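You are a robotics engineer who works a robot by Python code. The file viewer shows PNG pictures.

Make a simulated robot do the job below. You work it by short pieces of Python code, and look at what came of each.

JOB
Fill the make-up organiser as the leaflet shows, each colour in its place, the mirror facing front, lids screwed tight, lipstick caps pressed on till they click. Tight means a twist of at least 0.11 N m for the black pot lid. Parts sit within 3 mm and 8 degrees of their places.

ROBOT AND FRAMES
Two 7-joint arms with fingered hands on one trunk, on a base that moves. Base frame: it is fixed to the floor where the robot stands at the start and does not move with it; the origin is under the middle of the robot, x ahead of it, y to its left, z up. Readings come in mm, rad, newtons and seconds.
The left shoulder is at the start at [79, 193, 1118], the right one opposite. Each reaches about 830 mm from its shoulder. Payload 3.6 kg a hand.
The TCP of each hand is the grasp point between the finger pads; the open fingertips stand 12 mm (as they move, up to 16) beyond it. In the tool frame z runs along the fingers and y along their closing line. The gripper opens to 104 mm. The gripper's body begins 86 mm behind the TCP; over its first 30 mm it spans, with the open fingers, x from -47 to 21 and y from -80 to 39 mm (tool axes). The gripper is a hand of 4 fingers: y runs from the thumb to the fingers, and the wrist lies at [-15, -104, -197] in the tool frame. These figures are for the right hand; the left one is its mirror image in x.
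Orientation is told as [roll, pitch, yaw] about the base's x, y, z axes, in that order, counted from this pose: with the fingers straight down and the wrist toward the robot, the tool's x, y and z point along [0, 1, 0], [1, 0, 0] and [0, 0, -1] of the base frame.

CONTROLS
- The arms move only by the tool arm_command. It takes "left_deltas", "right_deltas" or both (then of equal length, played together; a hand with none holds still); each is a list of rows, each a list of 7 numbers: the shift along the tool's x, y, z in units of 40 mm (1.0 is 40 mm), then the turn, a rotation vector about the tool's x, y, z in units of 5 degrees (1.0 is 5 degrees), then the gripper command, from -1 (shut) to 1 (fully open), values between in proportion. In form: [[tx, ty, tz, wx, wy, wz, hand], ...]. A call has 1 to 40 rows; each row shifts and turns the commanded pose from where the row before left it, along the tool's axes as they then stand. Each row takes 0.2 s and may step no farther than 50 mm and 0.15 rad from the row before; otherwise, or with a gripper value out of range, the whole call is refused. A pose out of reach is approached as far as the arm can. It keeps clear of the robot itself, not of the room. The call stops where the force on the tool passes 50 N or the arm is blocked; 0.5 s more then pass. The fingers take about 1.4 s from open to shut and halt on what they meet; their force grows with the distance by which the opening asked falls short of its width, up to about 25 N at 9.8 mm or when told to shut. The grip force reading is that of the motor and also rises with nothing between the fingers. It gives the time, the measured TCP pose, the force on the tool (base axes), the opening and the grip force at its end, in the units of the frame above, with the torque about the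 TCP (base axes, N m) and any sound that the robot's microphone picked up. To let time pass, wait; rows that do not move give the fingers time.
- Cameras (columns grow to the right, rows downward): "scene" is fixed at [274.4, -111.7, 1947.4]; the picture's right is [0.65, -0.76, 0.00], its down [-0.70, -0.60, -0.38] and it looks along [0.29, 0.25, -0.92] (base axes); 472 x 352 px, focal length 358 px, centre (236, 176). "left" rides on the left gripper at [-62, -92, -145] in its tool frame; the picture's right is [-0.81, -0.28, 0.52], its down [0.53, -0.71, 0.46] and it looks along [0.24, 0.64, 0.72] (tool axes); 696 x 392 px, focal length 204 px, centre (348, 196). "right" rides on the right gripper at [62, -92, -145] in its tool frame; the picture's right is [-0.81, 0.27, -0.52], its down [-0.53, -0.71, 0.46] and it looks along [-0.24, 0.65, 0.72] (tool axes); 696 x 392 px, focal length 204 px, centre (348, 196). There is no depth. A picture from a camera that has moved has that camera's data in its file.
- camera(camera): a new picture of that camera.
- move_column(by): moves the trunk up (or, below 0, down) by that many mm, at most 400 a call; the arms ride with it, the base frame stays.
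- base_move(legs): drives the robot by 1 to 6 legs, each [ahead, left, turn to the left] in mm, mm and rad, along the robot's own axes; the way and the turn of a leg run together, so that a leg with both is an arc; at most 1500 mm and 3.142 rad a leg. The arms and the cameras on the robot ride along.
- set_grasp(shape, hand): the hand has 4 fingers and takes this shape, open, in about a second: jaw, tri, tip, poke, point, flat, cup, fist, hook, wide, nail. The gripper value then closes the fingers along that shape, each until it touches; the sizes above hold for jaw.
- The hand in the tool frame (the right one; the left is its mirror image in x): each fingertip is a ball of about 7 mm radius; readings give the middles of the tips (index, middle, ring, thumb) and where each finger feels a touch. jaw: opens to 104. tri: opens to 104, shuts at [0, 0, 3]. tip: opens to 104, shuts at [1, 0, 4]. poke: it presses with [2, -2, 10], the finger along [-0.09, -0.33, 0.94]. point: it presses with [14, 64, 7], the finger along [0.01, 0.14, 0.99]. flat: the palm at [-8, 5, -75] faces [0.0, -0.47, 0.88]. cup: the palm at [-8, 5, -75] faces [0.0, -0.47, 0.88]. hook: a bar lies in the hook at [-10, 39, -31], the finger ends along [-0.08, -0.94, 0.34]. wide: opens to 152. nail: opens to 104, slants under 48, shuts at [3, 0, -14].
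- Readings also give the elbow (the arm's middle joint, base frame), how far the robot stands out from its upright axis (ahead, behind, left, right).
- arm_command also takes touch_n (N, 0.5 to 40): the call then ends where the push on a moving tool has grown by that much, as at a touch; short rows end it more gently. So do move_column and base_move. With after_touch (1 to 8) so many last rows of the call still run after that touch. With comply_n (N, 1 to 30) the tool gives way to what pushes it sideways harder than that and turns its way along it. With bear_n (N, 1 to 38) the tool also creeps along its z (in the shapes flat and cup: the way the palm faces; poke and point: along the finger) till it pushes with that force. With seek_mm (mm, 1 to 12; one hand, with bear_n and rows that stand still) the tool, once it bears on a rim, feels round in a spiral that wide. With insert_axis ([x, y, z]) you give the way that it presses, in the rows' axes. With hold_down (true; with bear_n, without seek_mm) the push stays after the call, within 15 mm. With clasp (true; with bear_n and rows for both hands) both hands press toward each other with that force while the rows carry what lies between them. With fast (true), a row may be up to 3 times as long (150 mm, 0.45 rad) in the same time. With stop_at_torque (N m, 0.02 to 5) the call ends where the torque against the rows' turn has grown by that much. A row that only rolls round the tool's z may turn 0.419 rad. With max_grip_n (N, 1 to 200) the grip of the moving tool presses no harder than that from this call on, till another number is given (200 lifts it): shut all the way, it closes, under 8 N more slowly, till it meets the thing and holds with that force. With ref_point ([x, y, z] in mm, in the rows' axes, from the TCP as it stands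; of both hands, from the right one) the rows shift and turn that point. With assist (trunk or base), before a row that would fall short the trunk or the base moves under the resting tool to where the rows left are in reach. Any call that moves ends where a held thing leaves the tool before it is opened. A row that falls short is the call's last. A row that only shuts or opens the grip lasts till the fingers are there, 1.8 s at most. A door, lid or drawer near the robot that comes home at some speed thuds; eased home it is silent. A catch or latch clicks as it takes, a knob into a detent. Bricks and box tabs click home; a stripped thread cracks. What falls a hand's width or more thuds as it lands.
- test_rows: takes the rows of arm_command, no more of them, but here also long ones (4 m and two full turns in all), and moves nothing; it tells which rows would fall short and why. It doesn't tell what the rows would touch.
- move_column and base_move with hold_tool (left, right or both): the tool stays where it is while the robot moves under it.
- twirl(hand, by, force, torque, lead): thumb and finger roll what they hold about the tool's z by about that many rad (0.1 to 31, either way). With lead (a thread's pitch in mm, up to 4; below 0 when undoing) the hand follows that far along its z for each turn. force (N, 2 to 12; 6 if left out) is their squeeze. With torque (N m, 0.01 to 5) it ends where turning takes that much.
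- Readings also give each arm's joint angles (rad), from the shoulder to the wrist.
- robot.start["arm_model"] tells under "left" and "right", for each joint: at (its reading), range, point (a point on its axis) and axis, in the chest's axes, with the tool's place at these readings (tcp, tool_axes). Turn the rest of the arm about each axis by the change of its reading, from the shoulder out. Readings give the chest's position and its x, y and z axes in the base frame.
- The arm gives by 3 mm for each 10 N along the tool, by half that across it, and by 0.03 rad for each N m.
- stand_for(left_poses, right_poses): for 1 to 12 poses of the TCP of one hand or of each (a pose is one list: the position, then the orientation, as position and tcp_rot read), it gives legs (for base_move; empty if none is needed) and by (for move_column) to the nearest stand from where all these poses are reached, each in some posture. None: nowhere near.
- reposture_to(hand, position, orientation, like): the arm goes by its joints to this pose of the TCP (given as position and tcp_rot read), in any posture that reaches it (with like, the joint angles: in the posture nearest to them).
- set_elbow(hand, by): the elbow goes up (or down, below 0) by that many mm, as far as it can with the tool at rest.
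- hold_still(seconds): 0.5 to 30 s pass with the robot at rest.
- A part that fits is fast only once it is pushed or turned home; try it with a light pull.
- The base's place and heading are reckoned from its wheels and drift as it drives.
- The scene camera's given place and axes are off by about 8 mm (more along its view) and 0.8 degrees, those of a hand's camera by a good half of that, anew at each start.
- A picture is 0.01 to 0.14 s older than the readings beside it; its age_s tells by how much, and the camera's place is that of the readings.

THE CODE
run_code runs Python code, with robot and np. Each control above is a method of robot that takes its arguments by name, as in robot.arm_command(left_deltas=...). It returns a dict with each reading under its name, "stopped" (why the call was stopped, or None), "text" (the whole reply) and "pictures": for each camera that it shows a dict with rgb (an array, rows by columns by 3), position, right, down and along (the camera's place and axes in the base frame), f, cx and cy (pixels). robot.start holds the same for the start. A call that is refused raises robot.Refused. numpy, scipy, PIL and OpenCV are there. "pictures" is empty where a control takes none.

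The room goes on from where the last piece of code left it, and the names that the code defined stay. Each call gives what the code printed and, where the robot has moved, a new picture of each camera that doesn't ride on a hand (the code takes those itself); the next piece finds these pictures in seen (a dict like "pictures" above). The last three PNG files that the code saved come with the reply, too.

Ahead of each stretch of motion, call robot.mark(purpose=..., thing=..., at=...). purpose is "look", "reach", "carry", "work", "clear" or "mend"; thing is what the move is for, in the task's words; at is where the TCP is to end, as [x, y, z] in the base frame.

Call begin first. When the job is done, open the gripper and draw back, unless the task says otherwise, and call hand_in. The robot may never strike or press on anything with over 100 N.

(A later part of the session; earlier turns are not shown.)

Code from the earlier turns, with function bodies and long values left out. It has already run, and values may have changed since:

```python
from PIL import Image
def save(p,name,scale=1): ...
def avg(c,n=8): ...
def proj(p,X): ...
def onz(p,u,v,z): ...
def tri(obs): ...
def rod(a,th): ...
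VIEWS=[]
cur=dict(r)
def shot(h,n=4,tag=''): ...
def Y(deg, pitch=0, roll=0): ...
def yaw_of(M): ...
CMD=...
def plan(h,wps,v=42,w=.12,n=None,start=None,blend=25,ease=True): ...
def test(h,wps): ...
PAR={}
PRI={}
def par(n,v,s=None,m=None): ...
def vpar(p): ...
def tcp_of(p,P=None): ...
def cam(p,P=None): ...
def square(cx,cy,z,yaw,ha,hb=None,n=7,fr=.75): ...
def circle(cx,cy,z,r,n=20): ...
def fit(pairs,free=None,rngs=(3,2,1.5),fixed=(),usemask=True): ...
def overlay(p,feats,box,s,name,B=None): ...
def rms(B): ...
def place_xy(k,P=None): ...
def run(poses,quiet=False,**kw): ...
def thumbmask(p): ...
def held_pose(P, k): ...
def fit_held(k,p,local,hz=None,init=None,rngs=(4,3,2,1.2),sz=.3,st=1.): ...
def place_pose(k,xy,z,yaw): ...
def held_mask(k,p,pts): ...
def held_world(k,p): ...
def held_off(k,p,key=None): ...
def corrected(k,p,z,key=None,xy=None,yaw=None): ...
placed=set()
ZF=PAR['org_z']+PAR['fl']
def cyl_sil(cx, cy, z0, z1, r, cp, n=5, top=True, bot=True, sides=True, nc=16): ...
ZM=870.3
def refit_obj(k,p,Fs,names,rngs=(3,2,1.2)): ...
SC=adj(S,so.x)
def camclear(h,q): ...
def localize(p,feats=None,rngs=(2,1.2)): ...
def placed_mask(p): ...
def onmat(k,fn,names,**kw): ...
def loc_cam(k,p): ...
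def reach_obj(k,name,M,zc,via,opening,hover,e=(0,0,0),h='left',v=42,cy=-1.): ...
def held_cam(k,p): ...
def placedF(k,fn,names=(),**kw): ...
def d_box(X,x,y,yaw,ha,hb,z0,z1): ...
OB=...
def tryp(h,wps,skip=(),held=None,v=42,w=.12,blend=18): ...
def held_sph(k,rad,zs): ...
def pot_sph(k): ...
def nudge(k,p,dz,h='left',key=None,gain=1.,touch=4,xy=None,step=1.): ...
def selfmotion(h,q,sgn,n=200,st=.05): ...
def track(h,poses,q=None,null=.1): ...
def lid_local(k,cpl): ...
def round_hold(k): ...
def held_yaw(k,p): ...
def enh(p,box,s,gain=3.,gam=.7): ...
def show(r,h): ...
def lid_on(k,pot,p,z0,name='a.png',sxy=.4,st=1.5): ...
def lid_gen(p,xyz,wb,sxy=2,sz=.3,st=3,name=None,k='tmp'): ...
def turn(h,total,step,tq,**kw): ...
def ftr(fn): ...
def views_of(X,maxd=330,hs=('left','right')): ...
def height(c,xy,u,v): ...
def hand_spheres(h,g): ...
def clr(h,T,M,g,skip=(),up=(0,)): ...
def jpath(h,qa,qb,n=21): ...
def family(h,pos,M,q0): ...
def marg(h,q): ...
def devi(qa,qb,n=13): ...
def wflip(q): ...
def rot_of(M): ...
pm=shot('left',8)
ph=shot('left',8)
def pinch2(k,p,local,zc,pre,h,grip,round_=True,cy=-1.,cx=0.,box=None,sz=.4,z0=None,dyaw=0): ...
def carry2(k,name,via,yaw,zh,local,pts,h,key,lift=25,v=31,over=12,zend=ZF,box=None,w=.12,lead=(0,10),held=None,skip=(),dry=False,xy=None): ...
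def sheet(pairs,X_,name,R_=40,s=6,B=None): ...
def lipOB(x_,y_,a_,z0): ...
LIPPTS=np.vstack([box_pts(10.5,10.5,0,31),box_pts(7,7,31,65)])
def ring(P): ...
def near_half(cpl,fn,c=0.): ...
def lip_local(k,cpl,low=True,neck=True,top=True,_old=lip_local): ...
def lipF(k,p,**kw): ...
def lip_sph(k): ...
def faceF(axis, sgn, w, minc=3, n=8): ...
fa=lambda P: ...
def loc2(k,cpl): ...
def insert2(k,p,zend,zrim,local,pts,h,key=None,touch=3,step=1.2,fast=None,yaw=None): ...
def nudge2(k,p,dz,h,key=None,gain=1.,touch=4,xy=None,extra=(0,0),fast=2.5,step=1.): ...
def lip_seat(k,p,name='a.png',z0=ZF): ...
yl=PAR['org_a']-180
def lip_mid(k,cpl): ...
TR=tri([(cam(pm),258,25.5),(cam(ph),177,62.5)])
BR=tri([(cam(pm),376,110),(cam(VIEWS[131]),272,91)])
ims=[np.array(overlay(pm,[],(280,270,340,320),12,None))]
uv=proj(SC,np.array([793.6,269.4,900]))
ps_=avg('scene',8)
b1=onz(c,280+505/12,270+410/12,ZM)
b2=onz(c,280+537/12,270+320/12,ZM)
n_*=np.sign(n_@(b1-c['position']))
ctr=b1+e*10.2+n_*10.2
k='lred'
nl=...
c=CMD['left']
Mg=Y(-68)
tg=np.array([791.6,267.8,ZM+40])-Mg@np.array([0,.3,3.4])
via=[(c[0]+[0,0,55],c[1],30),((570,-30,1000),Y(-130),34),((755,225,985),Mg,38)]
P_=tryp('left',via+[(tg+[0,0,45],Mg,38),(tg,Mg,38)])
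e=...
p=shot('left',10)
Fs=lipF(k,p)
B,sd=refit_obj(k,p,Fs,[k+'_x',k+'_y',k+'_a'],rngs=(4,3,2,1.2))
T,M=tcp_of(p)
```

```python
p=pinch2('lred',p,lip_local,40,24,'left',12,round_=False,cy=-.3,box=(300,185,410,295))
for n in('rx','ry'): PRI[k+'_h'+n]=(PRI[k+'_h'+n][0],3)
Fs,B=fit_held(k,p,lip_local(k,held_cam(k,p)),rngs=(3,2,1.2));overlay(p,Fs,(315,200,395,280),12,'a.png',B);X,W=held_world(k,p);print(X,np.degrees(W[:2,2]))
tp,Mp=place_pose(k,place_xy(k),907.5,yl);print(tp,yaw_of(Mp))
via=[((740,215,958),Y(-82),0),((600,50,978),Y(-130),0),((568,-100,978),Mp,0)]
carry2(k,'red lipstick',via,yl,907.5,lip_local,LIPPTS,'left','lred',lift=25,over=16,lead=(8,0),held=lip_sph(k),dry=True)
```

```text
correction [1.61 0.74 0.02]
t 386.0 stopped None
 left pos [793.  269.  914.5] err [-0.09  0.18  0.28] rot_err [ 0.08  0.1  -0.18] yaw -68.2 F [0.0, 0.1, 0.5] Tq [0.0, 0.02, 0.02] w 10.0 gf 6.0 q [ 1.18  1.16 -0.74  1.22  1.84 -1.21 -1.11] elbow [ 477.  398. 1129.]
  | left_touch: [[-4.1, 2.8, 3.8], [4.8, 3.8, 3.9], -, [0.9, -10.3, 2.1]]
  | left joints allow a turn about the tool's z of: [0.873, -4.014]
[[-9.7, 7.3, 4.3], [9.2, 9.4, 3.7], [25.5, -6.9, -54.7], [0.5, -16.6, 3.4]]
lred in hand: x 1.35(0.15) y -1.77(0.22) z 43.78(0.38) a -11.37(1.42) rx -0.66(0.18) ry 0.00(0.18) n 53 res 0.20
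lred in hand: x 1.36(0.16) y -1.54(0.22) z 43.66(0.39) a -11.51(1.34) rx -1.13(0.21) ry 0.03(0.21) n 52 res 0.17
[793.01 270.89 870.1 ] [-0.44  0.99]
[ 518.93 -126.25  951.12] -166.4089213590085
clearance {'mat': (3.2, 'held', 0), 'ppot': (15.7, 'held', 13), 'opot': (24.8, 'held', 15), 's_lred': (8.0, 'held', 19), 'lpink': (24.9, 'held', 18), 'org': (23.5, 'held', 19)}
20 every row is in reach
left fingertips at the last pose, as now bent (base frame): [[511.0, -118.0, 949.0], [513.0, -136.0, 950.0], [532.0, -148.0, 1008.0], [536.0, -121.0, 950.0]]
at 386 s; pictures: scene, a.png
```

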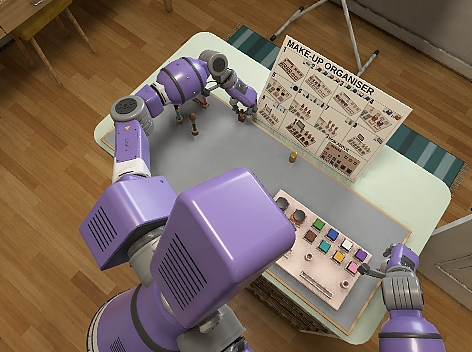

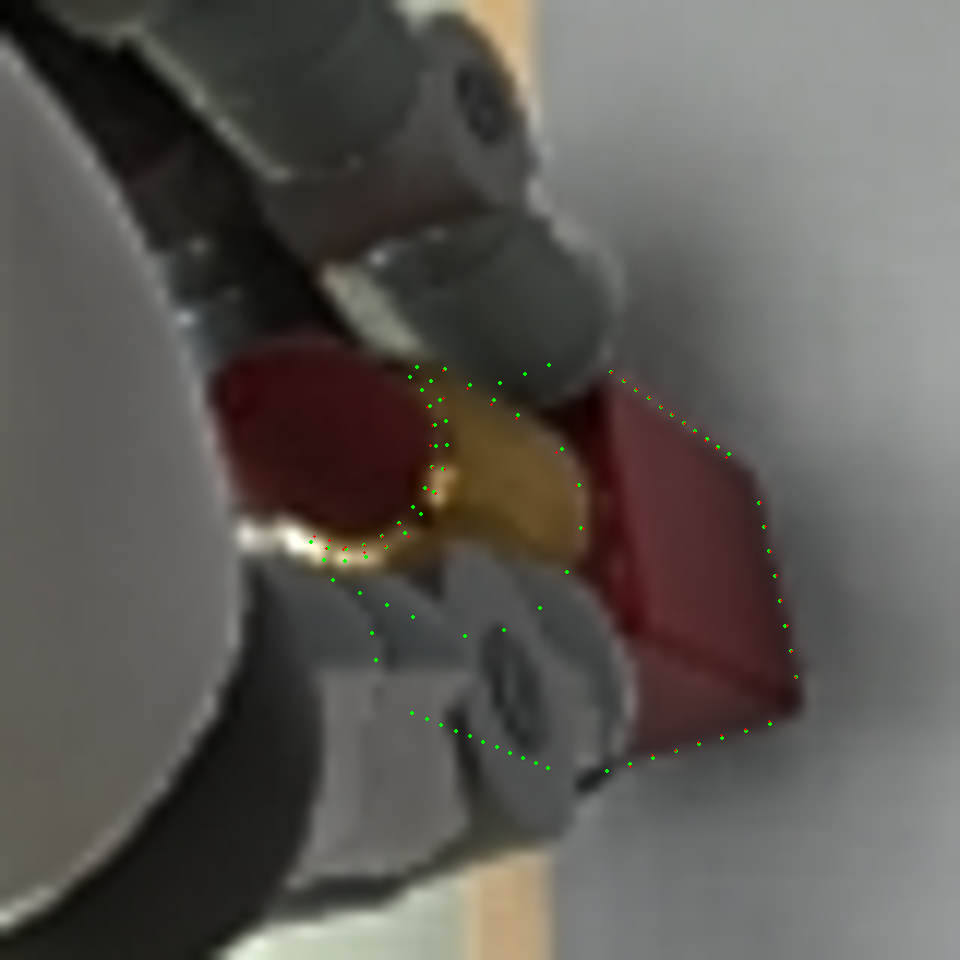

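```python
def remeasure(k,h,local,pts,key=None,n=16,box=None,st=3):
    for n_ in('rx','ry','x','y'): PRI[k+'_h'+n_]=(PAR[k+'_h'+n_],st if n_[0]=='r' else 3)
    if PRI[k+'_ha'][1]>.1: PRI[k+'_ha']=(PAR[k+'_ha'],6)
    p=shot(h,n);vpar(p);p['xmask']=held_mask(k,p,pts)|placed_mask(p);B=localize(p);rms(B);Fs,B=fit_held(k,p,local(k,held_cam(k,p)),rngs=(2,1.5,1.2));held_off(k,p,key)
    overlay(p,Fs,box or((320,205,400,285) if h=='left' else (296,205,376,285)),11,'b.png',B);return p
p=carry2(k,'red lipstick',via,yl,907.5,lip_local,LIPPTS,'left','lred',lift=25,over=16,lead=(8,0))
p=remeasure(k,'left',lip_local,LIPPTS)
```

```text
t 390.6 stopped None
 left pos [ 520.8 -125.3  953.4] err [ 1.87 -0.25  1.08] rot_err [0.01 0.1  0.25] yaw -166.2 F [0.7, -0.2, -0.1] Tq [0.01, -0.02, -0.01] w 8.7 gf 8.3 q [ 1.49  0.33 -1.18  1.74  1.76 -1.68 -1.26] elbow [ 582.  163. 1088.]
  | left_touch: [[-5.0, 2.4, 4.0], [6.1, 5.4, 2.7], -, [1.1, -8.9, 2.3]]
  | left joints allow a turn about the tool's z of: [1.396, -2.443]
{139: (123, 0.14)}
lred in hand: x 0.74(0.16) y -2.33(0.21) z 43.65(0.39) a -8.13(1.20) rx 2.48(0.22) ry -1.37(0.22) n 53 res 0.14
off from place [2.21 1.94]  z 909.7  yaw off 3.72 tilt [-3.12 -2.14]
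[0.96, 0.05, 0.71, 0.0, -0.94, 1.56] [[-8.8, 6.4, 4.2], [8.6, 9.3, 3.8], [25.3, -3.2, -65.8], [-0.5, -14.8, 1.8]]
{140: (123, 0.14)}
lred in hand: x 0.72(0.16) y -2.33(0.21) z 43.64(0.39) a -8.18(1.17) rx 2.43(0.21) ry -1.38(0.21) n 56 res 0.11
off from place [2.23 1.95]  z 909.8  yaw off 3.67 tilt [-3.06 -2.15]
at 391 s; pictures: scene, a.png, b.png
```

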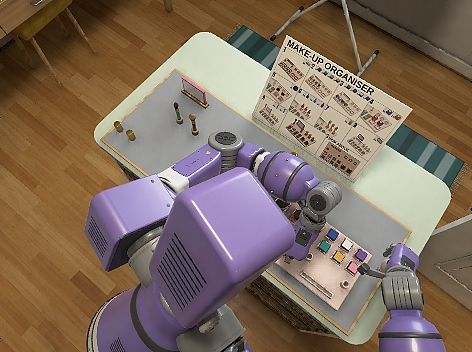

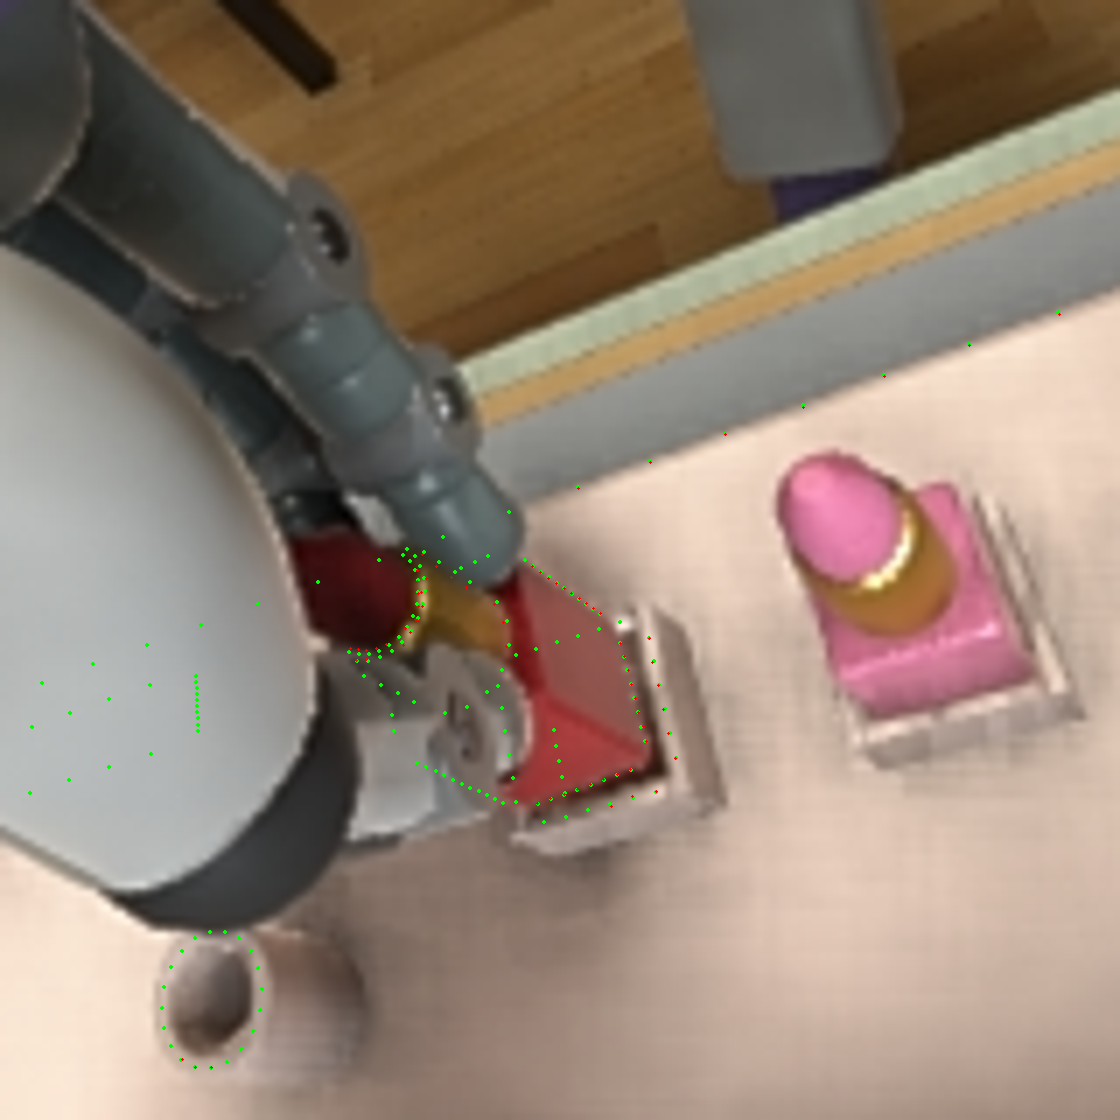

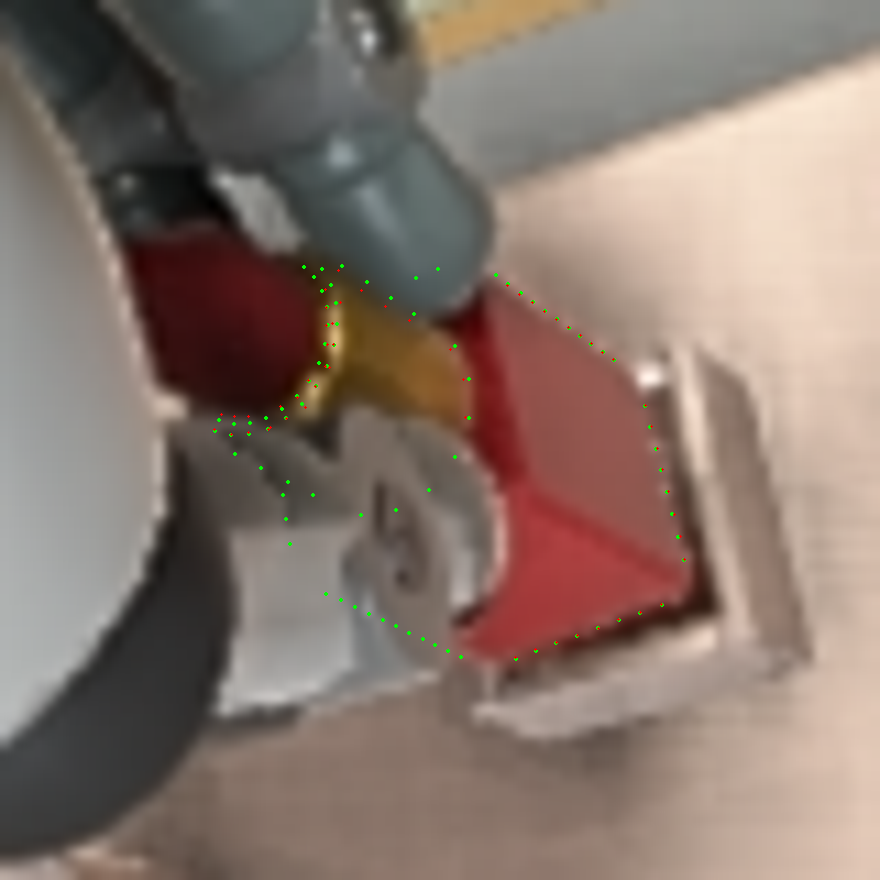

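```python
p=insert2('lred',p,885.4,900.4,lip_local,LIPPTS,'left',fast=2.5)
```

```text
off from place [2.23 1.95]  z 909.8  yaw off 3.67 tilt [-3.06 -2.15]
t 393.2 stopped None
 left pos [ 519.1 -125.6  930.2] err [-0.03 -0.3   2.18] rot_err [0.06 0.12 0.03] yaw -170.1 F [-0.1, -0.5, 1.2] Tq [0.04, -0.01, -0.02] w 8.8 gf 8.5 q [ 1.44  0.33 -1.19  1.67  1.76 -1.69 -1.4 ] elbow [ 576.  163. 1074.]
  | left_touch: [[-4.9, 3.5, 3.7], [6.0, 4.9, 2.6], -, [1.8, -8.3, 1.4]]
  | left joints allow a turn about the tool's z of: [2.094, -2.618]
{141: (99, 0.15)}
lred in hand: x 1.77(0.37) y -1.76(0.63) z 43.42(0.40) a -18.60(3.64) rx 2.10(0.66) ry -0.21(0.43) n 38 res 0.18
off from place [-0.76 -1.87]  z 886.5  yaw off -10.49 tilt [0.18 1.16]
at 393 s; pictures: scene, a.png
```

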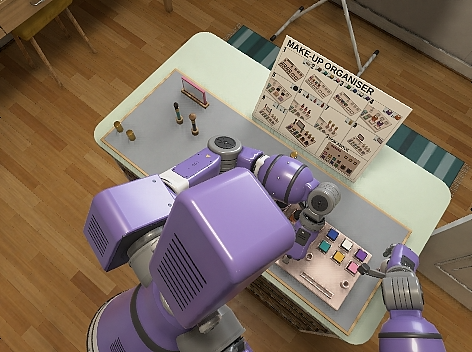

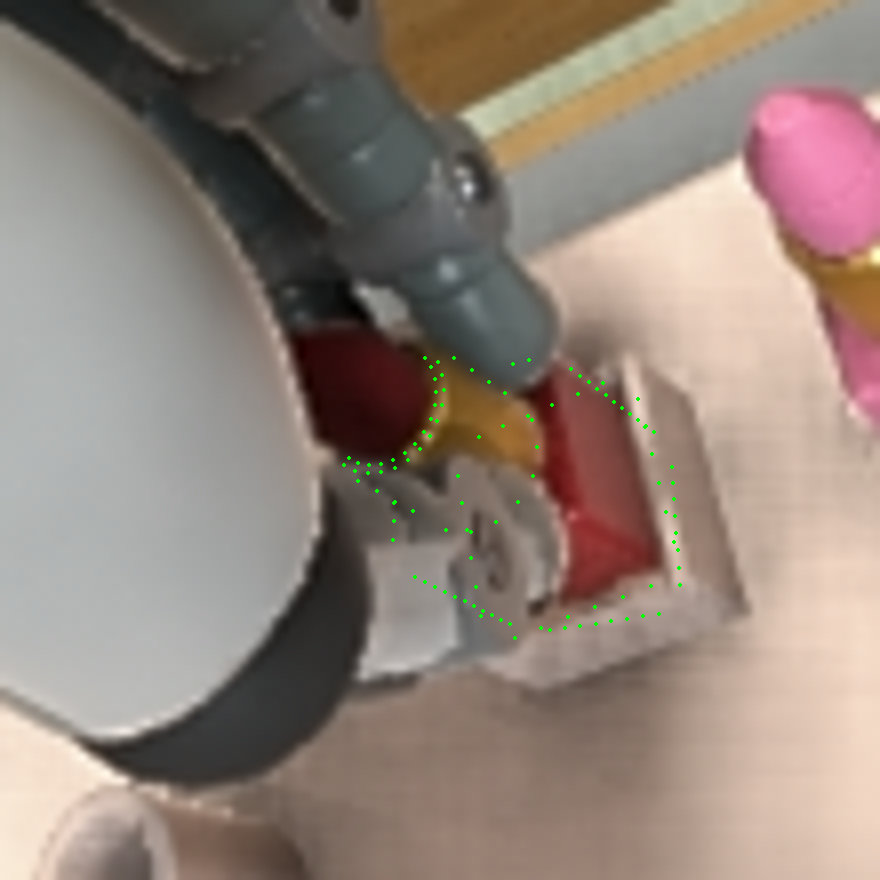

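```python
c=CMD['left'];robot.mark(purpose='clear',thing='red lipstick',at=list(c[0]+[0,0,50]))
r=run({'left':[(c[0],c[1],30)]})
placed.add('lred');p=shot('left',12);lip_seat('lred',p);OB['lred']=lipOB(*place_xy('lred'),2,ZF)
c=CMD['left']
for yw in(-90,-120,-150,-175):
    Mg=Y(yw);tg=np.array([492.5,507,ZM+33.4])
    wp=[(c[0]+[0,0,55],c[1],30),((570,-60,1000),Y(-165),34),((560,200,985),Y((yw-165)/2),38),((505,440,965),Mg,38),(tg+[0,0,35],Mg,38),(tg,Mg,38)]
    P_=plan('left',wp,42,.12,blend=18);tr=track('left',P_,null=.03);print(yw,tr[-1][0].round(2),tr[-1][2].round(),'min margin %.2f'%min(marg('left',t[0]) for t in tr),'e %.0f'%max(t[1] for t in tr),'cam %.0f'%camclear('left',tr[-1][0]))
    test('left',wp+[(tg+[0,0,45],Mg,0),((560,200,985),Y((yw-165)/2),0),((565,-60,1000),Y(-165),0),((522,-127,990),Y(-165),0)])
```

```text
t 394.6 stopped None
 left pos [ 519.3 -125.5  929.8] err [ 0.17 -0.2   1.78] rot_err [0.06 0.12 0.03] yaw -170.1 F [0.4, -0.3, 0.2] Tq [-0.01, -0.02, 0.0] w 31.7 gf 0.1 q [ 1.44  0.33 -1.19  1.67  1.76 -1.69 -1.4 ] elbow [ 576.  163. 1074.]
  | left_mean force: [-0.05, 0.0, 0.46]
  | right_mean force: [0.18, -0.12, 0.06]
  | left joints allow a turn about the tool's z of: [2.094, -2.618]
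{142: (98, 0.14)}
lred off [ 0.05 -0.43] z 885.0(0.7) yaw -0.3 tilt 1.3 -1.3
-90 [ 1.64  1.94 -1.84  1.31  2.45 -1.4  -2.24] [ 294.  473. 1239.] min margin 0.29 e 0 cam 86
left every row is in reach
left fingertips at the last pose, as now bent (base frame): [[499.0, -125.0, 987.0], [504.0, -142.0, 987.0], [536.0, -150.0, 1047.0], [545.0, -121.0, 989.0]]
-120 [ 1.4   1.82 -1.64  1.28  2.31 -1.56 -2.59] [ 336.  470. 1243.] min margin 0.29 e 0 cam 92
left every row is in reach
left fingertips at the last pose, as now bent (base frame): [[499.0, -124.0, 987.0], [504.0, -142.0, 987.0], [536.0, -150.0, 1047.0], [545.0, -121.0, 989.0]]
-150 [ 1.3   1.78 -1.49  1.38  2.04 -1.65 -2.87] [ 351.  468. 1243.] min margin 0.13 e 0 cam 94
left every row is in reach
left fingertips at the last pose, as now bent (base frame): [[499.0, -124.0, 987.0], [504.0, -142.0, 987.0], [536.0, -150.0, 1047.0], [545.0, -121.0, 989.0]]
-175 [ 1.39  1.79 -1.52  1.55  1.77 -1.69 -3.  ] [ 347.  468. 1241.] min margin 0.00 e 26 cam 94
left left hand would fall short: row 5, 6, 7 (row 5: joint 7 at its end (1 is at the shoulder); short by 9.0 mm and 0.0 rad; another posture of the arm reaches the last pose; with assist the robot looks for a place from which the rows are in reach)
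left fingertips at the last pose, as now bent (base frame): [[499.0, -125.0, 987.0], [504.0, -142.0, 987.0], [536.0, -150.0, 1047.0], [545.0, -121.0, 989.0]]
at 395 s; pictures: scene, a.png
```

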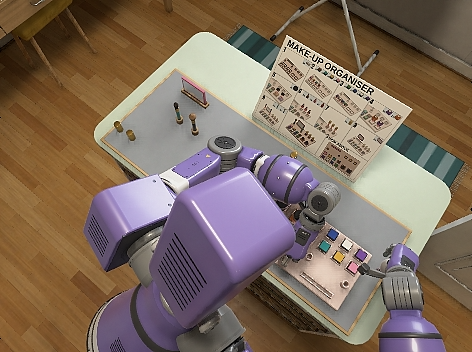

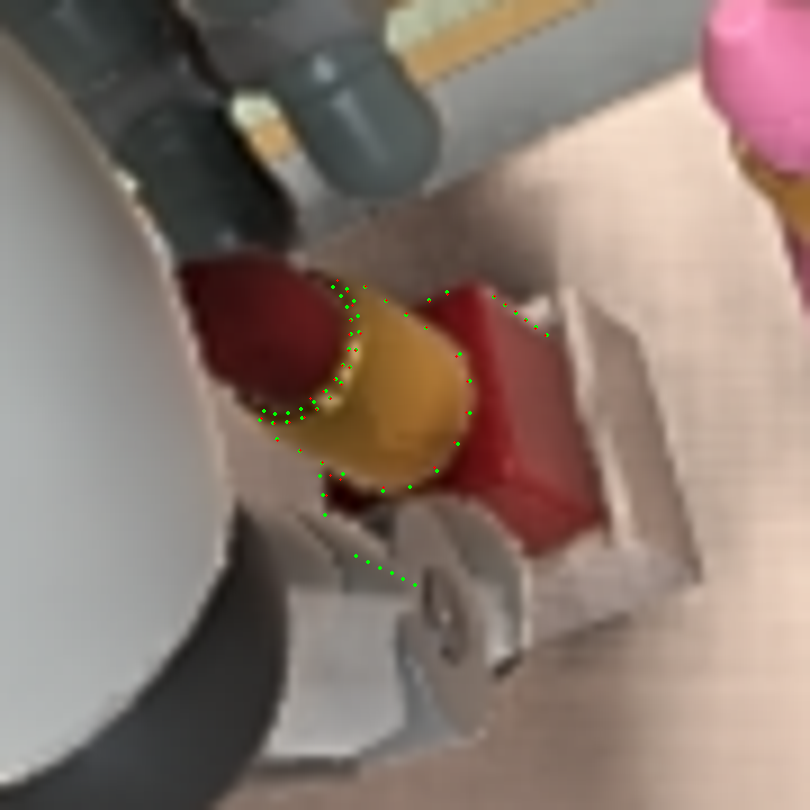

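```python
k='capC'
for kk in('capA','capB','capC'): PAR[kk+'_a']=0.
GW=np.array([.3,.6,-.9])
def cap_local(k,cpl): return [(lambda P:cyl_sil(0,0,0,P['cap_h'],P['cap_r'],cpl,n=10,nc=24),dict(w=GW,minc=5))]
def capF2(k,p): return [onmat(k,fn,['cap_r','cap_h'],**kw) for fn,kw in cap_local(k,loc_cam(k,p))]
CAPPTS=np.vstack([circle(0,0,z,11,12)[0] for z in(0,40)])
for v in(VIEWS[114],VIEWS[137]):
    B,sd=refit_obj(k,v,capF2(k,v),[k+'_x',k+'_y']);print(v['h'],PAR[k+'_x'],PAR[k+'_y'])
c=CMD['left'];Mg=Y(-115);tg=np.array([PAR[k+'_x'],PAR[k+'_y'],ZM+30.5])-Mg@np.array([0,0,3.4])
via=[(c[0]+[0,0,52],c[1],30),((600,-85,990),Y(-155),36),((745,22,965),Mg,40)]
P_=tryp('left',via+[(tg+[0,0,32],Mg,40),(tg,Mg,40)])
for q_,e,el in track('left',P_,null=0.03)[::3]: print(q_.round(2),round(e,1),el.round())
r=reach_obj(k,'gold lipstick cap',Mg,30.5,via,40,32,cy=0)
p=shot('left',10);vpar(p);Fs=capF2(k,p);B,sd=refit_obj(k,p,Fs,[k+'_x',k+'_y'],rngs=(4,3,2,1.2));T,M=tcp_of(p)
print([round(PAR[k+'_'+n],2) for n in'xy'],T,yaw_of(M),[len(b['idx']) for b in B],cur['left_fingertips'])
overlay(p,Fs,(300,185,410,295),9,'a.png',B)
```

```text
right 781.8544569829744 42.65466199059593
left 782.626276463458 45.27447088879411
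clearance {'s_lred': (20.5, 'thumb', 0), 'lred': (3.8, 'thumb', 0), 'capC': (6.9, 'middle', 12), 'mat': (22.4, 'index', 12)}
13 every row is in reach
left fingertips at the last pose, as now bent (base frame): [[765.0, 29.0, 901.0], [782.0, 22.0, 901.0], [808.0, 41.0, 961.0], [792.0, 66.0, 903.0]]
[ 1.49  0.33 -1.2   1.69  1.81 -1.68 -1.38] 0.0 [ 579.  163. 1082.]
[ 1.63  0.48 -1.18  1.62  1.91 -1.67 -1.32] 0.0 [ 593.  204. 1128.]
[ 1.63  0.65 -1.17  1.51  1.91 -1.57 -1.3 ] 0.0 [ 584.  257. 1138.]
[ 1.62  0.74 -1.14  1.32  1.89 -1.47 -1.27] 0.0 [ 574.  284. 1142.]
[ 1.58  0.65 -1.15  0.98  1.86 -1.48 -1.52] 0.0 [ 579.  257. 1124.]
t 397.7 stopped None
 left pos [780.6  45.2 903.8] err [-2.03 -0.07 -0.9 ] rot_err [-0.08  0.23  0.12] yaw -114.9 F [0.4, 0.4, -0.1] Tq [0.01, -0.03, -0.02] w 38.7 gf 0.0 q [ 1.49  0.61 -0.97  0.98  1.73 -1.55 -1.5 ] elbow [ 573.  252. 1112.]
  | left joints allow a turn about the tool's z of: [0.698, -4.363]
[np.float64(782.46), np.float64(44.61)] [781.02  44.87 904.15] -114.84068724107996 [34] [[-8.6, 26.9, 4.3], [8.8, 26.9, 3.2], [24.7, -7.4, -55.2], [0.5, -27.4, 3.2]]
at 398 s; pictures: scene, a.png
```

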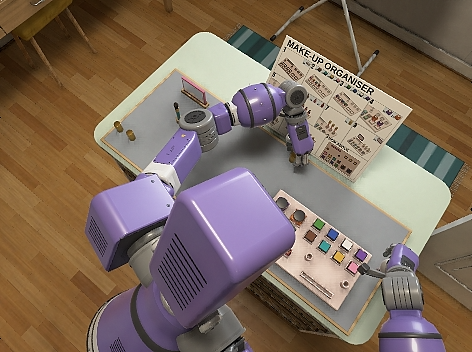

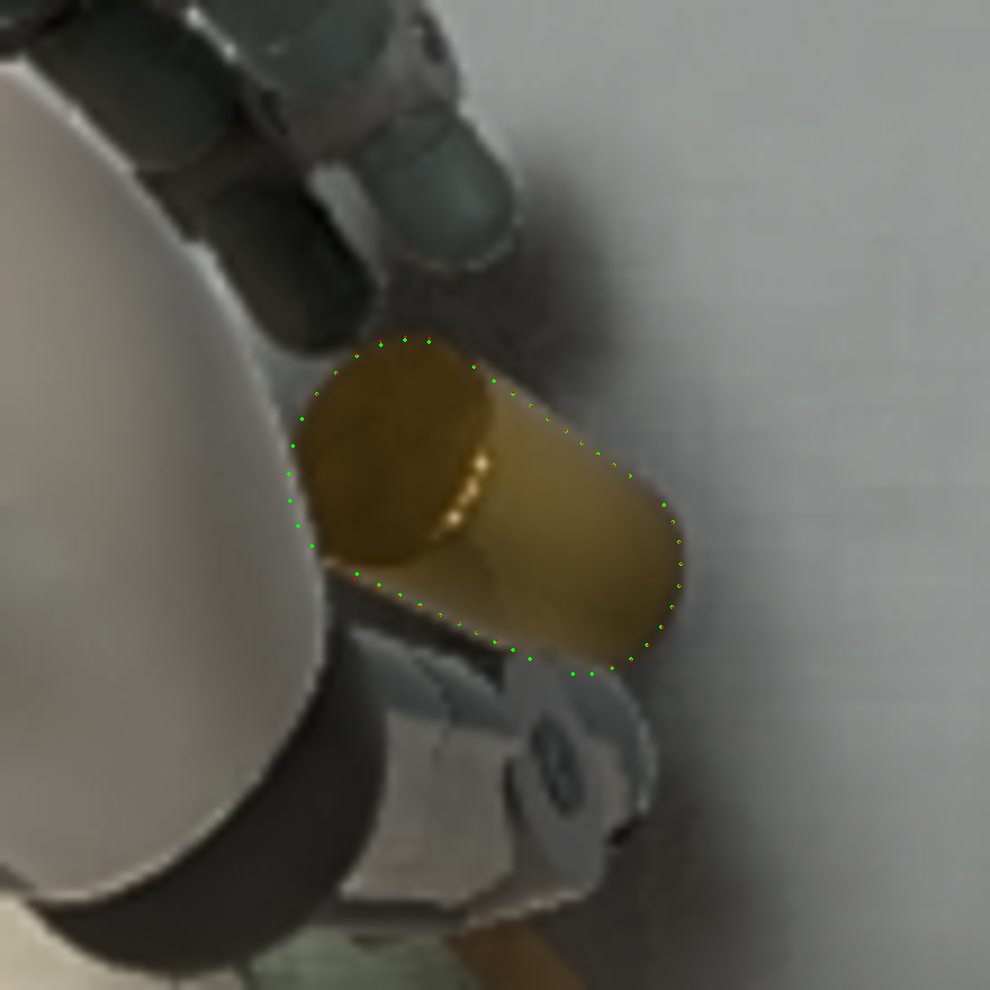

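```python
def cap_sph(k):
    t,Ro=held_pose(PAR,k);X=np.array([[0,0,z] for z in(9,20,30)],float);return t+X@Ro.T,np.full(len(X),10.6),18
def pinch_cap(k,p):
    p=pinch2(k,p,cap_local,30.5,30,'left',20,round_=True,cy=0,box=(300,185,410,295))
    for n in('rx','ry'): PRI[k+'_h'+n]=(PRI[k+'_h'+n][0],3)
    Fs,B=fit_held(k,p,cap_local(k,held_cam(k,p)),rngs=(3,2,1.2));overlay(p,Fs,(315,200,395,280),12,'c.png',B);return p
p=pinch_cap(k,p)
assert '-' not in cur['left_touch'].split(',')[0] if isinstance(cur['left_touch'],str) else True
key='lred';tp,Mp=place_pose(k,place_xy(key),955,-140)
via=[((740,15,960),Y(-120),0),((590,-100,1000),Mp,0)]
p=carry2(k,'gold lipstick cap',via,-140,955,cap_local,CAPPTS,'left',key,lift=25,over=12,lead=(8,0),held=cap_sph(k),zend=915.4)
```

```text
correction [ 1.45 -0.24  0.05]
t 399.2 stopped None
 left pos [783.7  43.7 904.6] err [-0.38 -1.33 -0.15] rot_err [-0.08  0.23  0.12] yaw -114.9 F [-0.2, 0.6, 0.5] Tq [0.03, 0.01, 0.02] w 15.4 gf 12.8 q [ 1.5   0.61 -0.97  0.97  1.72 -1.55 -1.5 ] elbow [ 576.  249. 1110.]
  | left_touch: [[-6.4, 9.1, 4.2], [5.9, 10.3, 3.2], -, [-0.2, -9.4, 2.0]]
  | left joints allow a turn about the tool's z of: [0.524, -4.363]
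[[-9.3, 13.6, 4.0], [9.3, 13.7, 3.2], [25.2, -7.3, -55.5], [-1.1, -15.1, 2.9]]
capC in hand: x 0.16(0.19) y -0.76(0.30) z 33.54(0.39) a 0.00(0.01) rx 0.59(0.28) ry 0.37(0.28) n 25 res 0.41
capC in hand: x 0.45(0.19) y -1.89(0.27) z 33.72(0.40) a 0.00(0.01) rx 3.50(0.66) ry 1.25(0.55) n 26 res 0.07
clearance {'mat': (2.3, 'held', 0), 'lred': (5.6, 'held', 13)}
14 every row is in reach
left fingertips at the last pose, as now bent (base frame): [[506.0, -129.0, 988.0], [517.0, -142.0, 988.0], [547.0, -140.0, 1046.0], [533.0, -116.0, 987.0]]
t 402.4 stopped None
 left pos [ 524.4 -125.3  991.6] err [2.52 0.59 1.62] rot_err [-0.22  0.11  0.22] yaw -139.7 F [0.2, 0.7, -0.7] Tq [0.04, 0.0, 0.01] w 13.3 gf 20.8 q [ 1.48  0.47 -1.09  1.89  1.77 -1.47 -0.86] elbow [ 580.  208. 1098.]
  | left_touch: [[-6.2, 10.5, 2.7], [6.1, 9.6, 4.0], -, [-0.2, -9.0, 3.9]]
  | left joints allow a turn about the tool's z of: [1.92, -3.142]
{145: (119, 0.11)}
capC in hand: x -1.07(0.20) y -0.84(0.25) z 33.72(0.40) a 0.00(0.01) rx 4.05(0.72) ry -1.46(0.61) n 27 res 0.08
off from place [0.17 1.18]  z 957.9  yaw off 38.02 tilt [ 1.23 -2.  ]
[0.62, -0.11, 0.85, -2.74, -2.73, -0.25] [[-8.5, 13.7, 3.8], [9.2, 14.3, 3.3], [25.2, -4.2, -65.3], [-1.4, -15.2, 3.1]]
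at 402 s; pictures: scene, c.png, a.png
```

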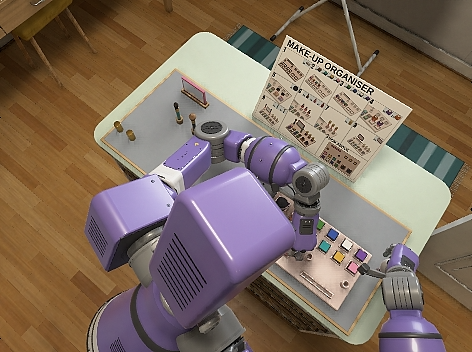

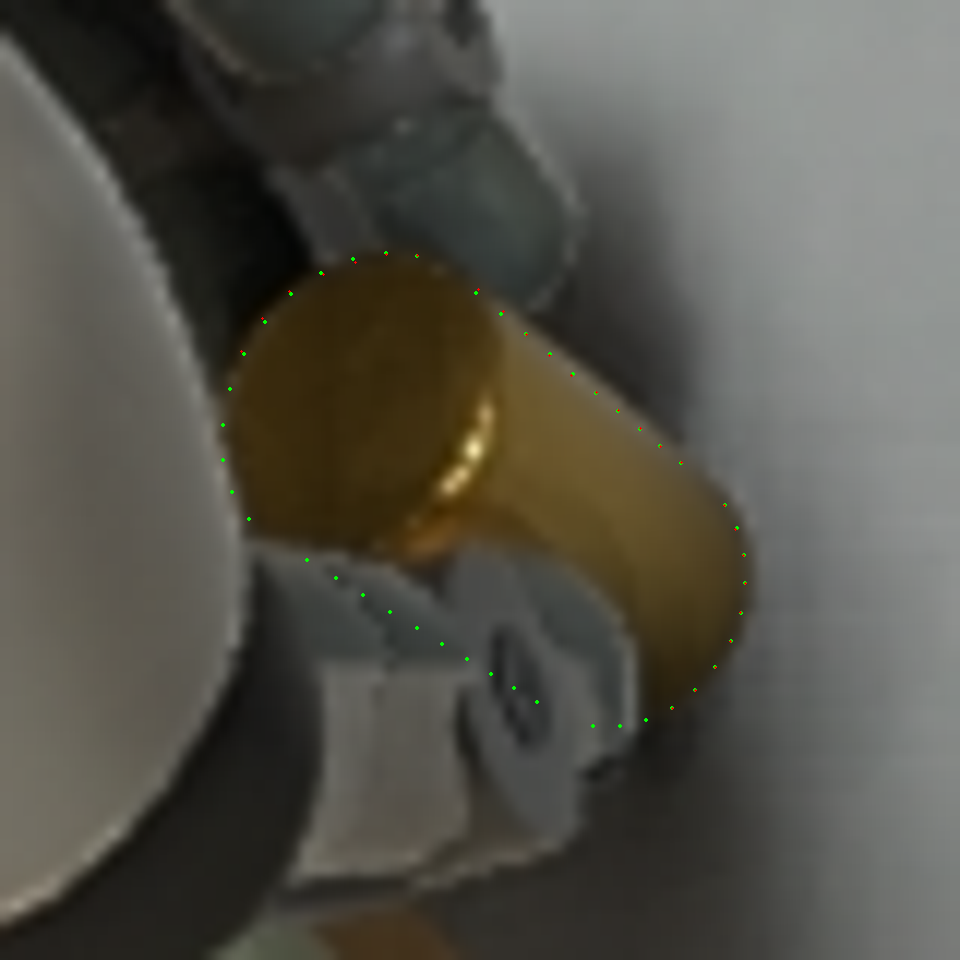

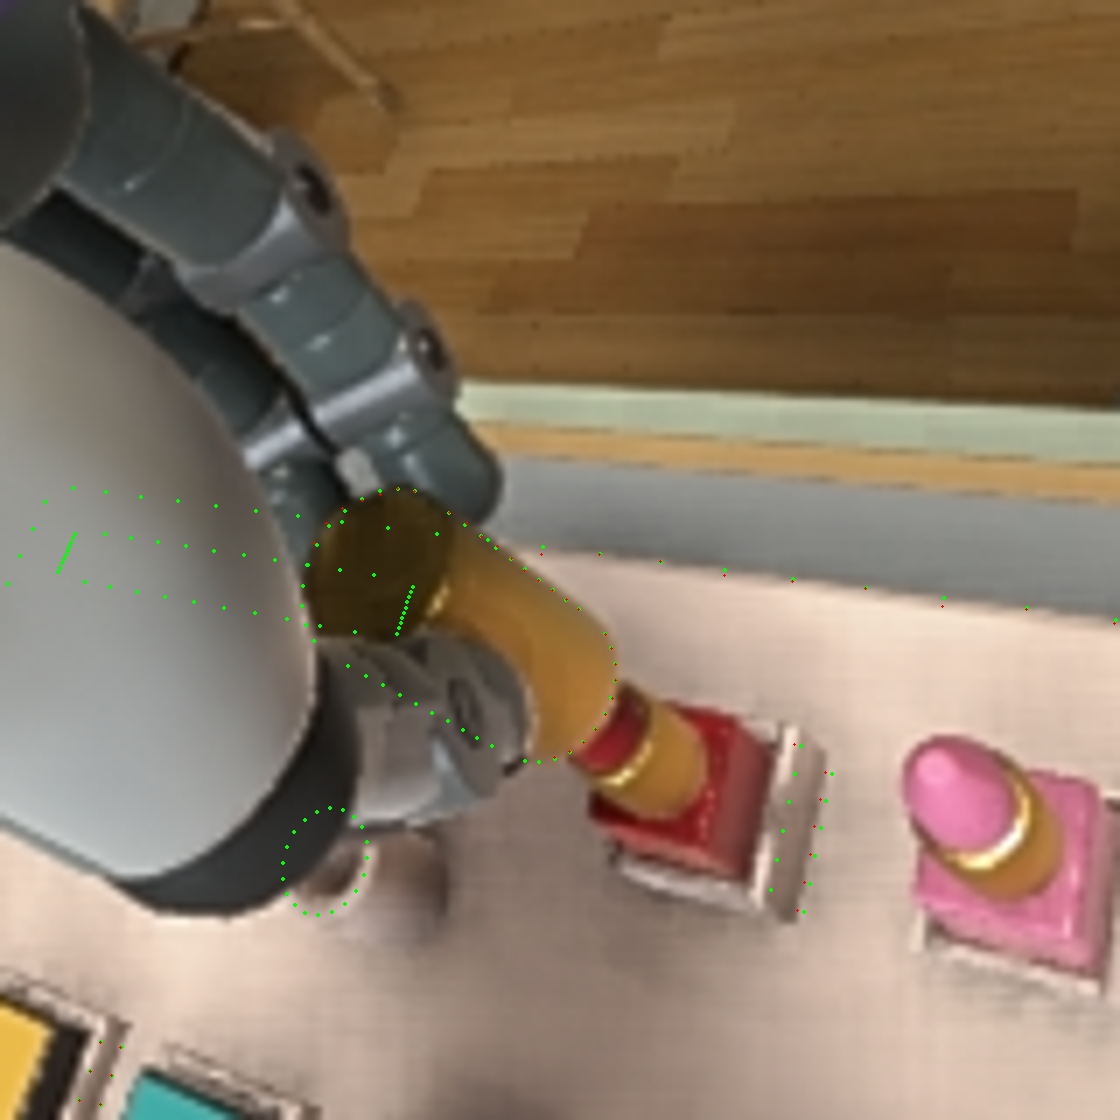

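```python
def neck_xy(key,p,capk):
    xy=place_xy(key);k=key
    par(k+'_px',xy[0],.4);par(k+'_py',xy[1],.4);par(k+'_pz',ZF,.4);par(k+'_pa',PAR['org_a'],2);par(k+'_prx',0,1.5);par(k+'_pry',0,1.5)
    cpl=rod([0,0,1],np.radians(PAR['org_a'])).T@(cam(p)['position']-np.r_[xy,ZF]);Fs=[placedF(k,fn,**kw) for fn,kw in lip_local(k,cpl,low=False)]
    old=p.get('xmask');p['xmask']=thumbmask(p)|held_mask(capk,p,CAPPTS*[.92,.92,1]);B,sd=fit([(p,F) for F in Fs],free=Fs[0].names,rngs=(3,2,1.2),usemask=False);p['xmask']=old
    lean=np.radians([PAR[k+'_pry'],-PAR[k+'_prx']]);t=np.array([PAR[k+'_px'],PAR[k+'_py']])+lean*48
    print(key,'neck top off',t-xy,'lean',np.degrees(lean),'z %.1f'%PAR[k+'_pz'],[len(b['idx']) for b in B]);uv=proj(cam(p),np.r_[xy,925])
    overlay(p,Fs,(int(uv[0])-40,int(uv[1])-40,int(uv[0])+40,int(uv[1])+40),10,'b.png',B);return t
def cap_down(k,key,p,zend=916.,touch=3):
    t=neck_xy(key,p,k);t=.7*t+.3*place_xy(key)
    tp,Mp=corrected(k,p,zend,key,xy=t,yaw=held_yaw(k,p));c=CMD['left'];z0=held_world(k,p)[0][2]
    zs=[951.5,946,940,936,934.3,933,931.8,930.5,928.5,926,923.5,921.5,920,918.7,917.3,916.]
    P_=[(tp+[0,0,z-zend],Mp,0) for z in zs if z>=zend-.01]
    r=run({'left':P_},touch_n=touch);return r
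def cap_look(k,key):
    p=shot('left',8);vpar(p);p['xmask']=held_mask(k,p,CAPPTS)|placed_mask(p);B=localize(p);rms(B);PRI[k+'_hz']=(PAR[k+'_hz'],.4)
    Fs,B2=fit_held(k,p,cap_local(k,held_cam(k,p)),rngs=(2,1.2));held_off(k,p,key);xy=place_xy(key)
    overlay(p,Fs+[ftr(lambda P:square(*xy,ZF+30.4,PAR['org_a'],10,n=8,fr=.9))],(315,200,415,300),9,'a.png');return p
r=cap_down(k,'lred',p);p=cap_look(k,'lred')
```

```text
lred neck top off [-0.44 -0.93] lean [-0.72 -0.43] z 885.2 [17, 15, 10, 14]
t 404.1 stopped stopped in row 6 (left hand): the force on the tool changed by as much as was asked; the commanded pose now lies on the row's line, as far along as the tool got
 left pos [ 521.5 -127.3  971. ] err [ 0.83 -0.76  1.64] rot_err [-0.14 -0.11  0.21] yaw -139.9 F [0.4, 0.4, 0.4] Tq [0.02, 0.03, -0.02] w 13.5 gf 19.9 q [ 1.43  0.49 -1.11  1.91  1.71 -1.42 -0.9 ] elbow [ 572.  217. 1081.]
  | left_touch: [[-5.1, 10.4, 3.0], [4.7, 10.2, 6.3], -, [0.2, -10.2, 2.4]]
  | left joints allow a turn about the tool's z of: [2.618, -2.094]
  | stopped in row 6 (left hand): the force on the tool changed by as much as was asked; the commanded pose now lies on the row's line, as far along as the tool got
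{146: (155, 0.13)}
capC in hand: x -2.33(0.23) y -0.37(0.29) z 33.68(0.40) a 0.00(0.01) rx 3.22(0.71) ry -3.15(0.66) n 27 res 0.23
off from place [-2.57  0.  ]  z 936.0  yaw off 38.01 tilt [ 1.55 -0.99]
at 404 s; pictures: scene, b.png, a.png
```

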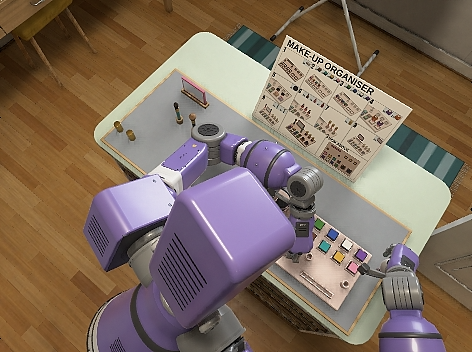

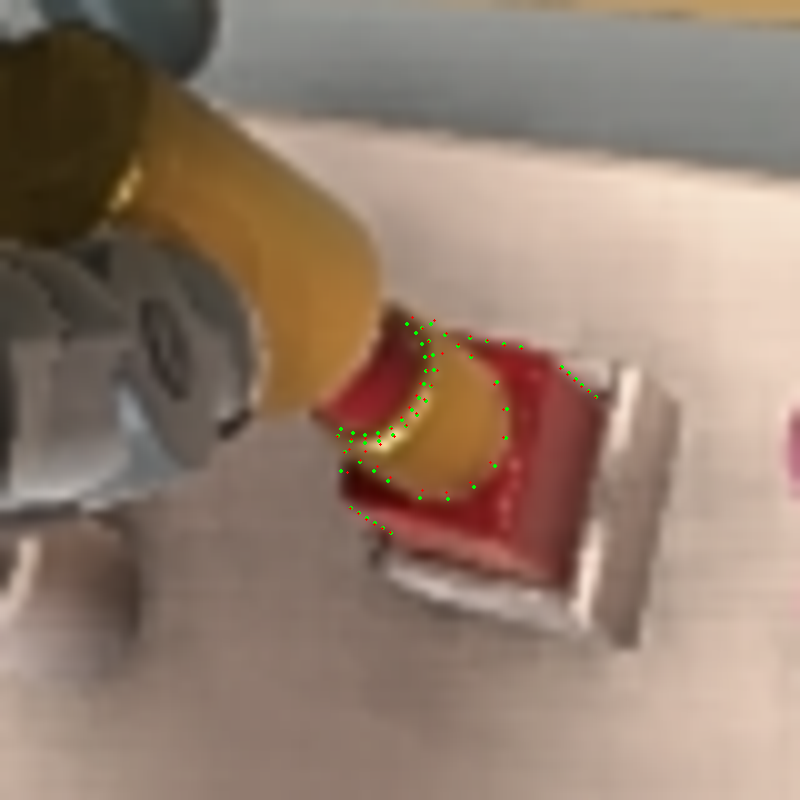

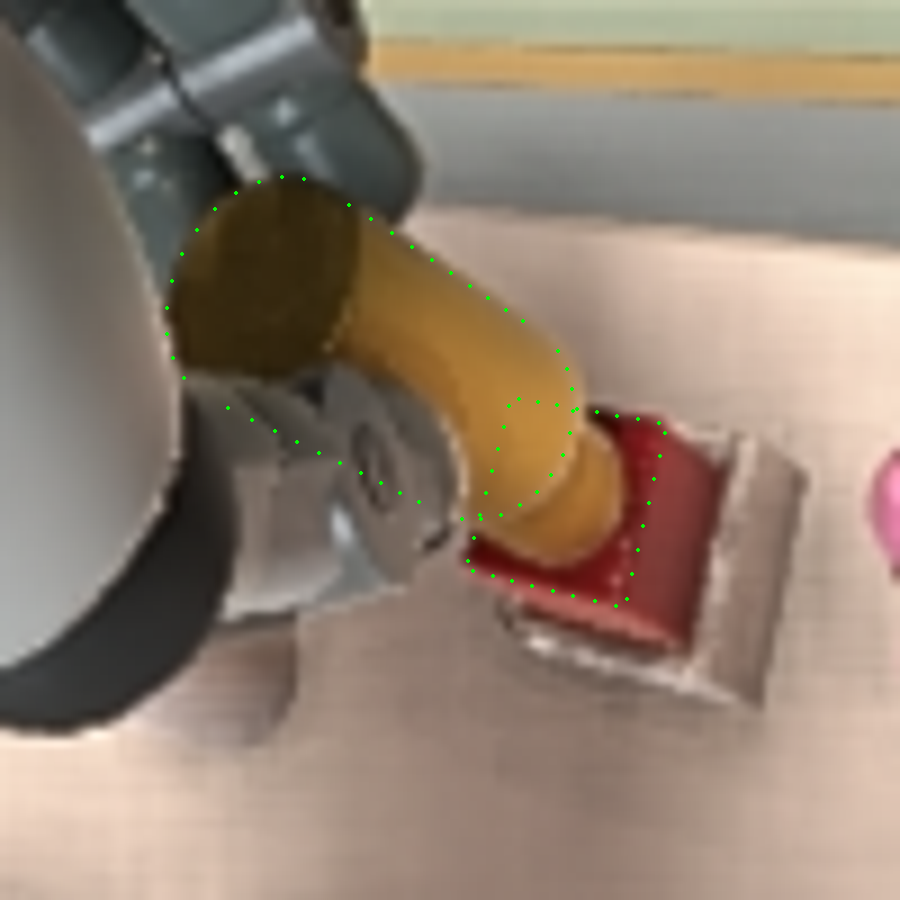

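```python
t=place_xy('lred')+[-.3,-.6]
r=nudge2(k,p,19.5,'left',key='lred',xy=t,gain=1.0,touch=4,fast=2.2,step=1.2)
p=cap_look(k,'lred')
```

```text
t 406.9 stopped None
 left pos [ 523.7 -126.9  951.2] err [0.76 0.24 1.34] rot_err [-0.02 -0.16  0.27] yaw -139.9 F [0.0, 0.9, 2.8] Tq [0.06, -0.03, 0.01] w 13.4 gf 19.9 q [ 1.4   0.49 -1.12  1.89  1.69 -1.41 -0.93] elbow [ 567.  216. 1074.]
  | left_touch: [[-7.0, 10.3, 3.4], [6.0, 9.7, 2.9], -, [-1.0, -9.3, 3.6]]
  | left joints allow a turn about the tool's z of: [2.618, -2.094]
  | heard: snap
{147: (146, 0.16)}
capC in hand: x -2.11(0.20) y -1.49(0.24) z 33.58(0.39) a 0.00(0.01) rx 5.22(0.79) ry -3.09(0.65) n 26 res 0.10
off from place [0.45 0.11]  z 918.1  yaw off 38.04 tilt [-0.08 -2.29]
at 407 s; pictures: scene, a.png
```

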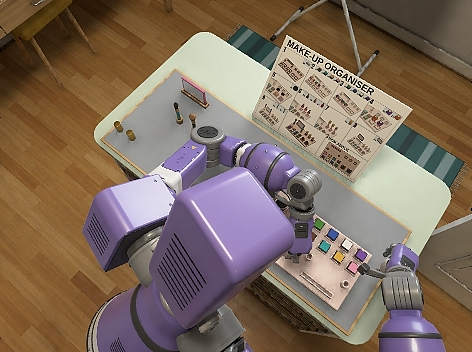

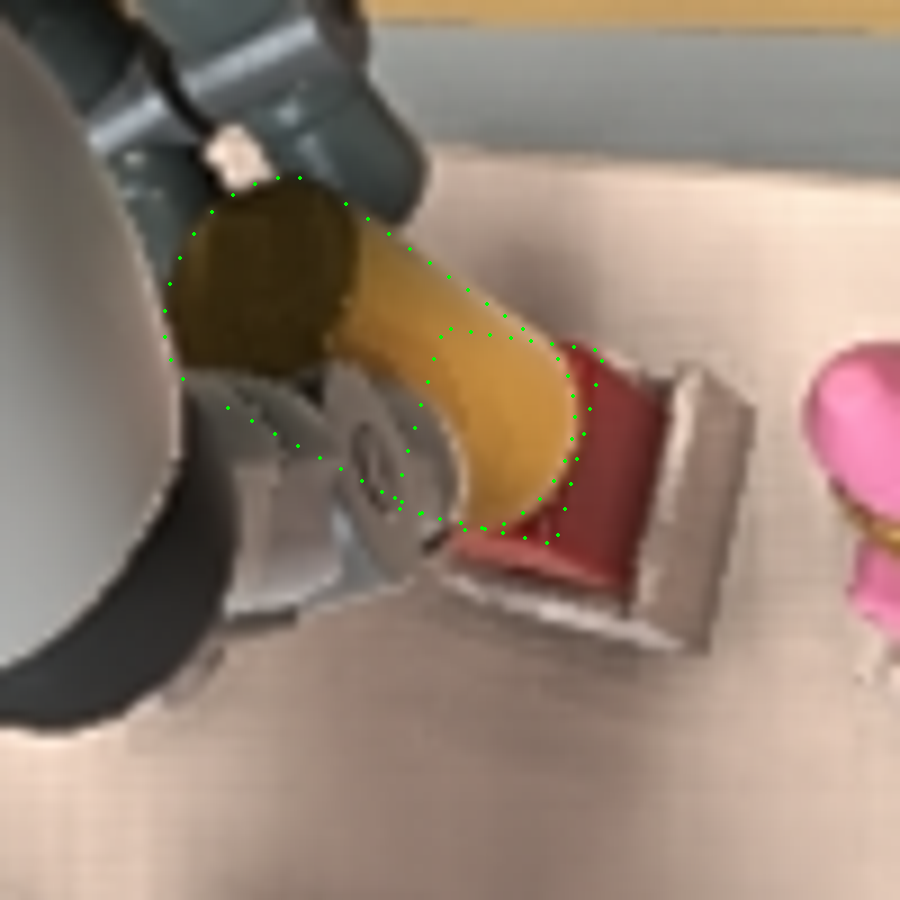

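```python
robot.mark(purpose='work',thing='gold lipstick cap',at=list(CMD['left'][0]-[0,0,2]))
c=CMD['left'];r=run({'left':[(c[0]-[0,0,d],c[1],0) for d in(.9,1.8,2.7,3.6)]},touch_n=7)
p1=cap_look(k,'lred');a=np.array(overlay(p1,[],(325,205,405,285),9,None))
c=CMD['left'];c0=c[0].copy();r=run({'left':[(c0+[0,0,d],c[1],0) for d in(2.5,5,5)]})
p2=cap_look(k,'lred');Image.fromarray(np.hstack([a,np.array(overlay(p2,[],(325,205,405,285),9,None))])).save('a.png')
```

```text
t 408.2 stopped None
 left pos [ 522.9 -127.5  950.9] err [-0.04 -0.36  4.64] rot_err [-0.1  -0.15  0.33] yaw -139.8 F [-1.0, 2.5, 9.3] Tq [0.06, 0.0, 0.01] w 13.2 gf 19.5 q [ 1.4   0.49 -1.12  1.89  1.68 -1.41 -0.94] elbow [ 567.  216. 1074.]
  | left_touch: [[-6.6, 9.5, 2.9], [6.2, 10.2, 4.6], -, [0.0, -10.1, 3.4]]
  | left joints allow a turn about the tool's z of: [2.618, -2.094]
{148: (143, 0.14)}
capC in hand: x -2.18(0.20) y -1.27(0.24) z 33.48(0.39) a 0.00(0.01) rx 5.50(0.81) ry -3.34(0.67) n 26 res 0.12
off from place [ 0.43 -0.06]  z 917.4  yaw off 38.03 tilt [-0.12 -2.55]
t 408.8 stopped None
 left pos [ 523.2 -126.9  951.3] err [0.26 0.24 0.04] rot_err [ 0.01 -0.29  0.27] yaw -139.9 F [-0.7, 1.4, 2.8] Tq [0.06, 0.01, -0.06] w 13.5 gf 20.3 q [ 1.4   0.49 -1.12  1.89  1.69 -1.41 -0.93] elbow [ 567.  216. 1076.]
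  | left_touch: [[-7.0, 9.7, 2.9], [6.2, 10.5, 4.2], -, [-0.5, -9.0, 2.9]]
  | left joints allow a turn about the tool's z of: [2.618, -2.094]
{149: (142, 0.13)}
capC in hand: x -2.39(0.20) y -1.34(0.24) z 33.40(0.39) a 0.00(0.01) rx 4.73(0.78) ry -3.40(0.66) n 26 res 0.11
off from place [0.53 0.38]  z 918.2  yaw off 38.03 tilt [ 0.48 -2.27]
at 409 s; pictures: scene, a.png
```

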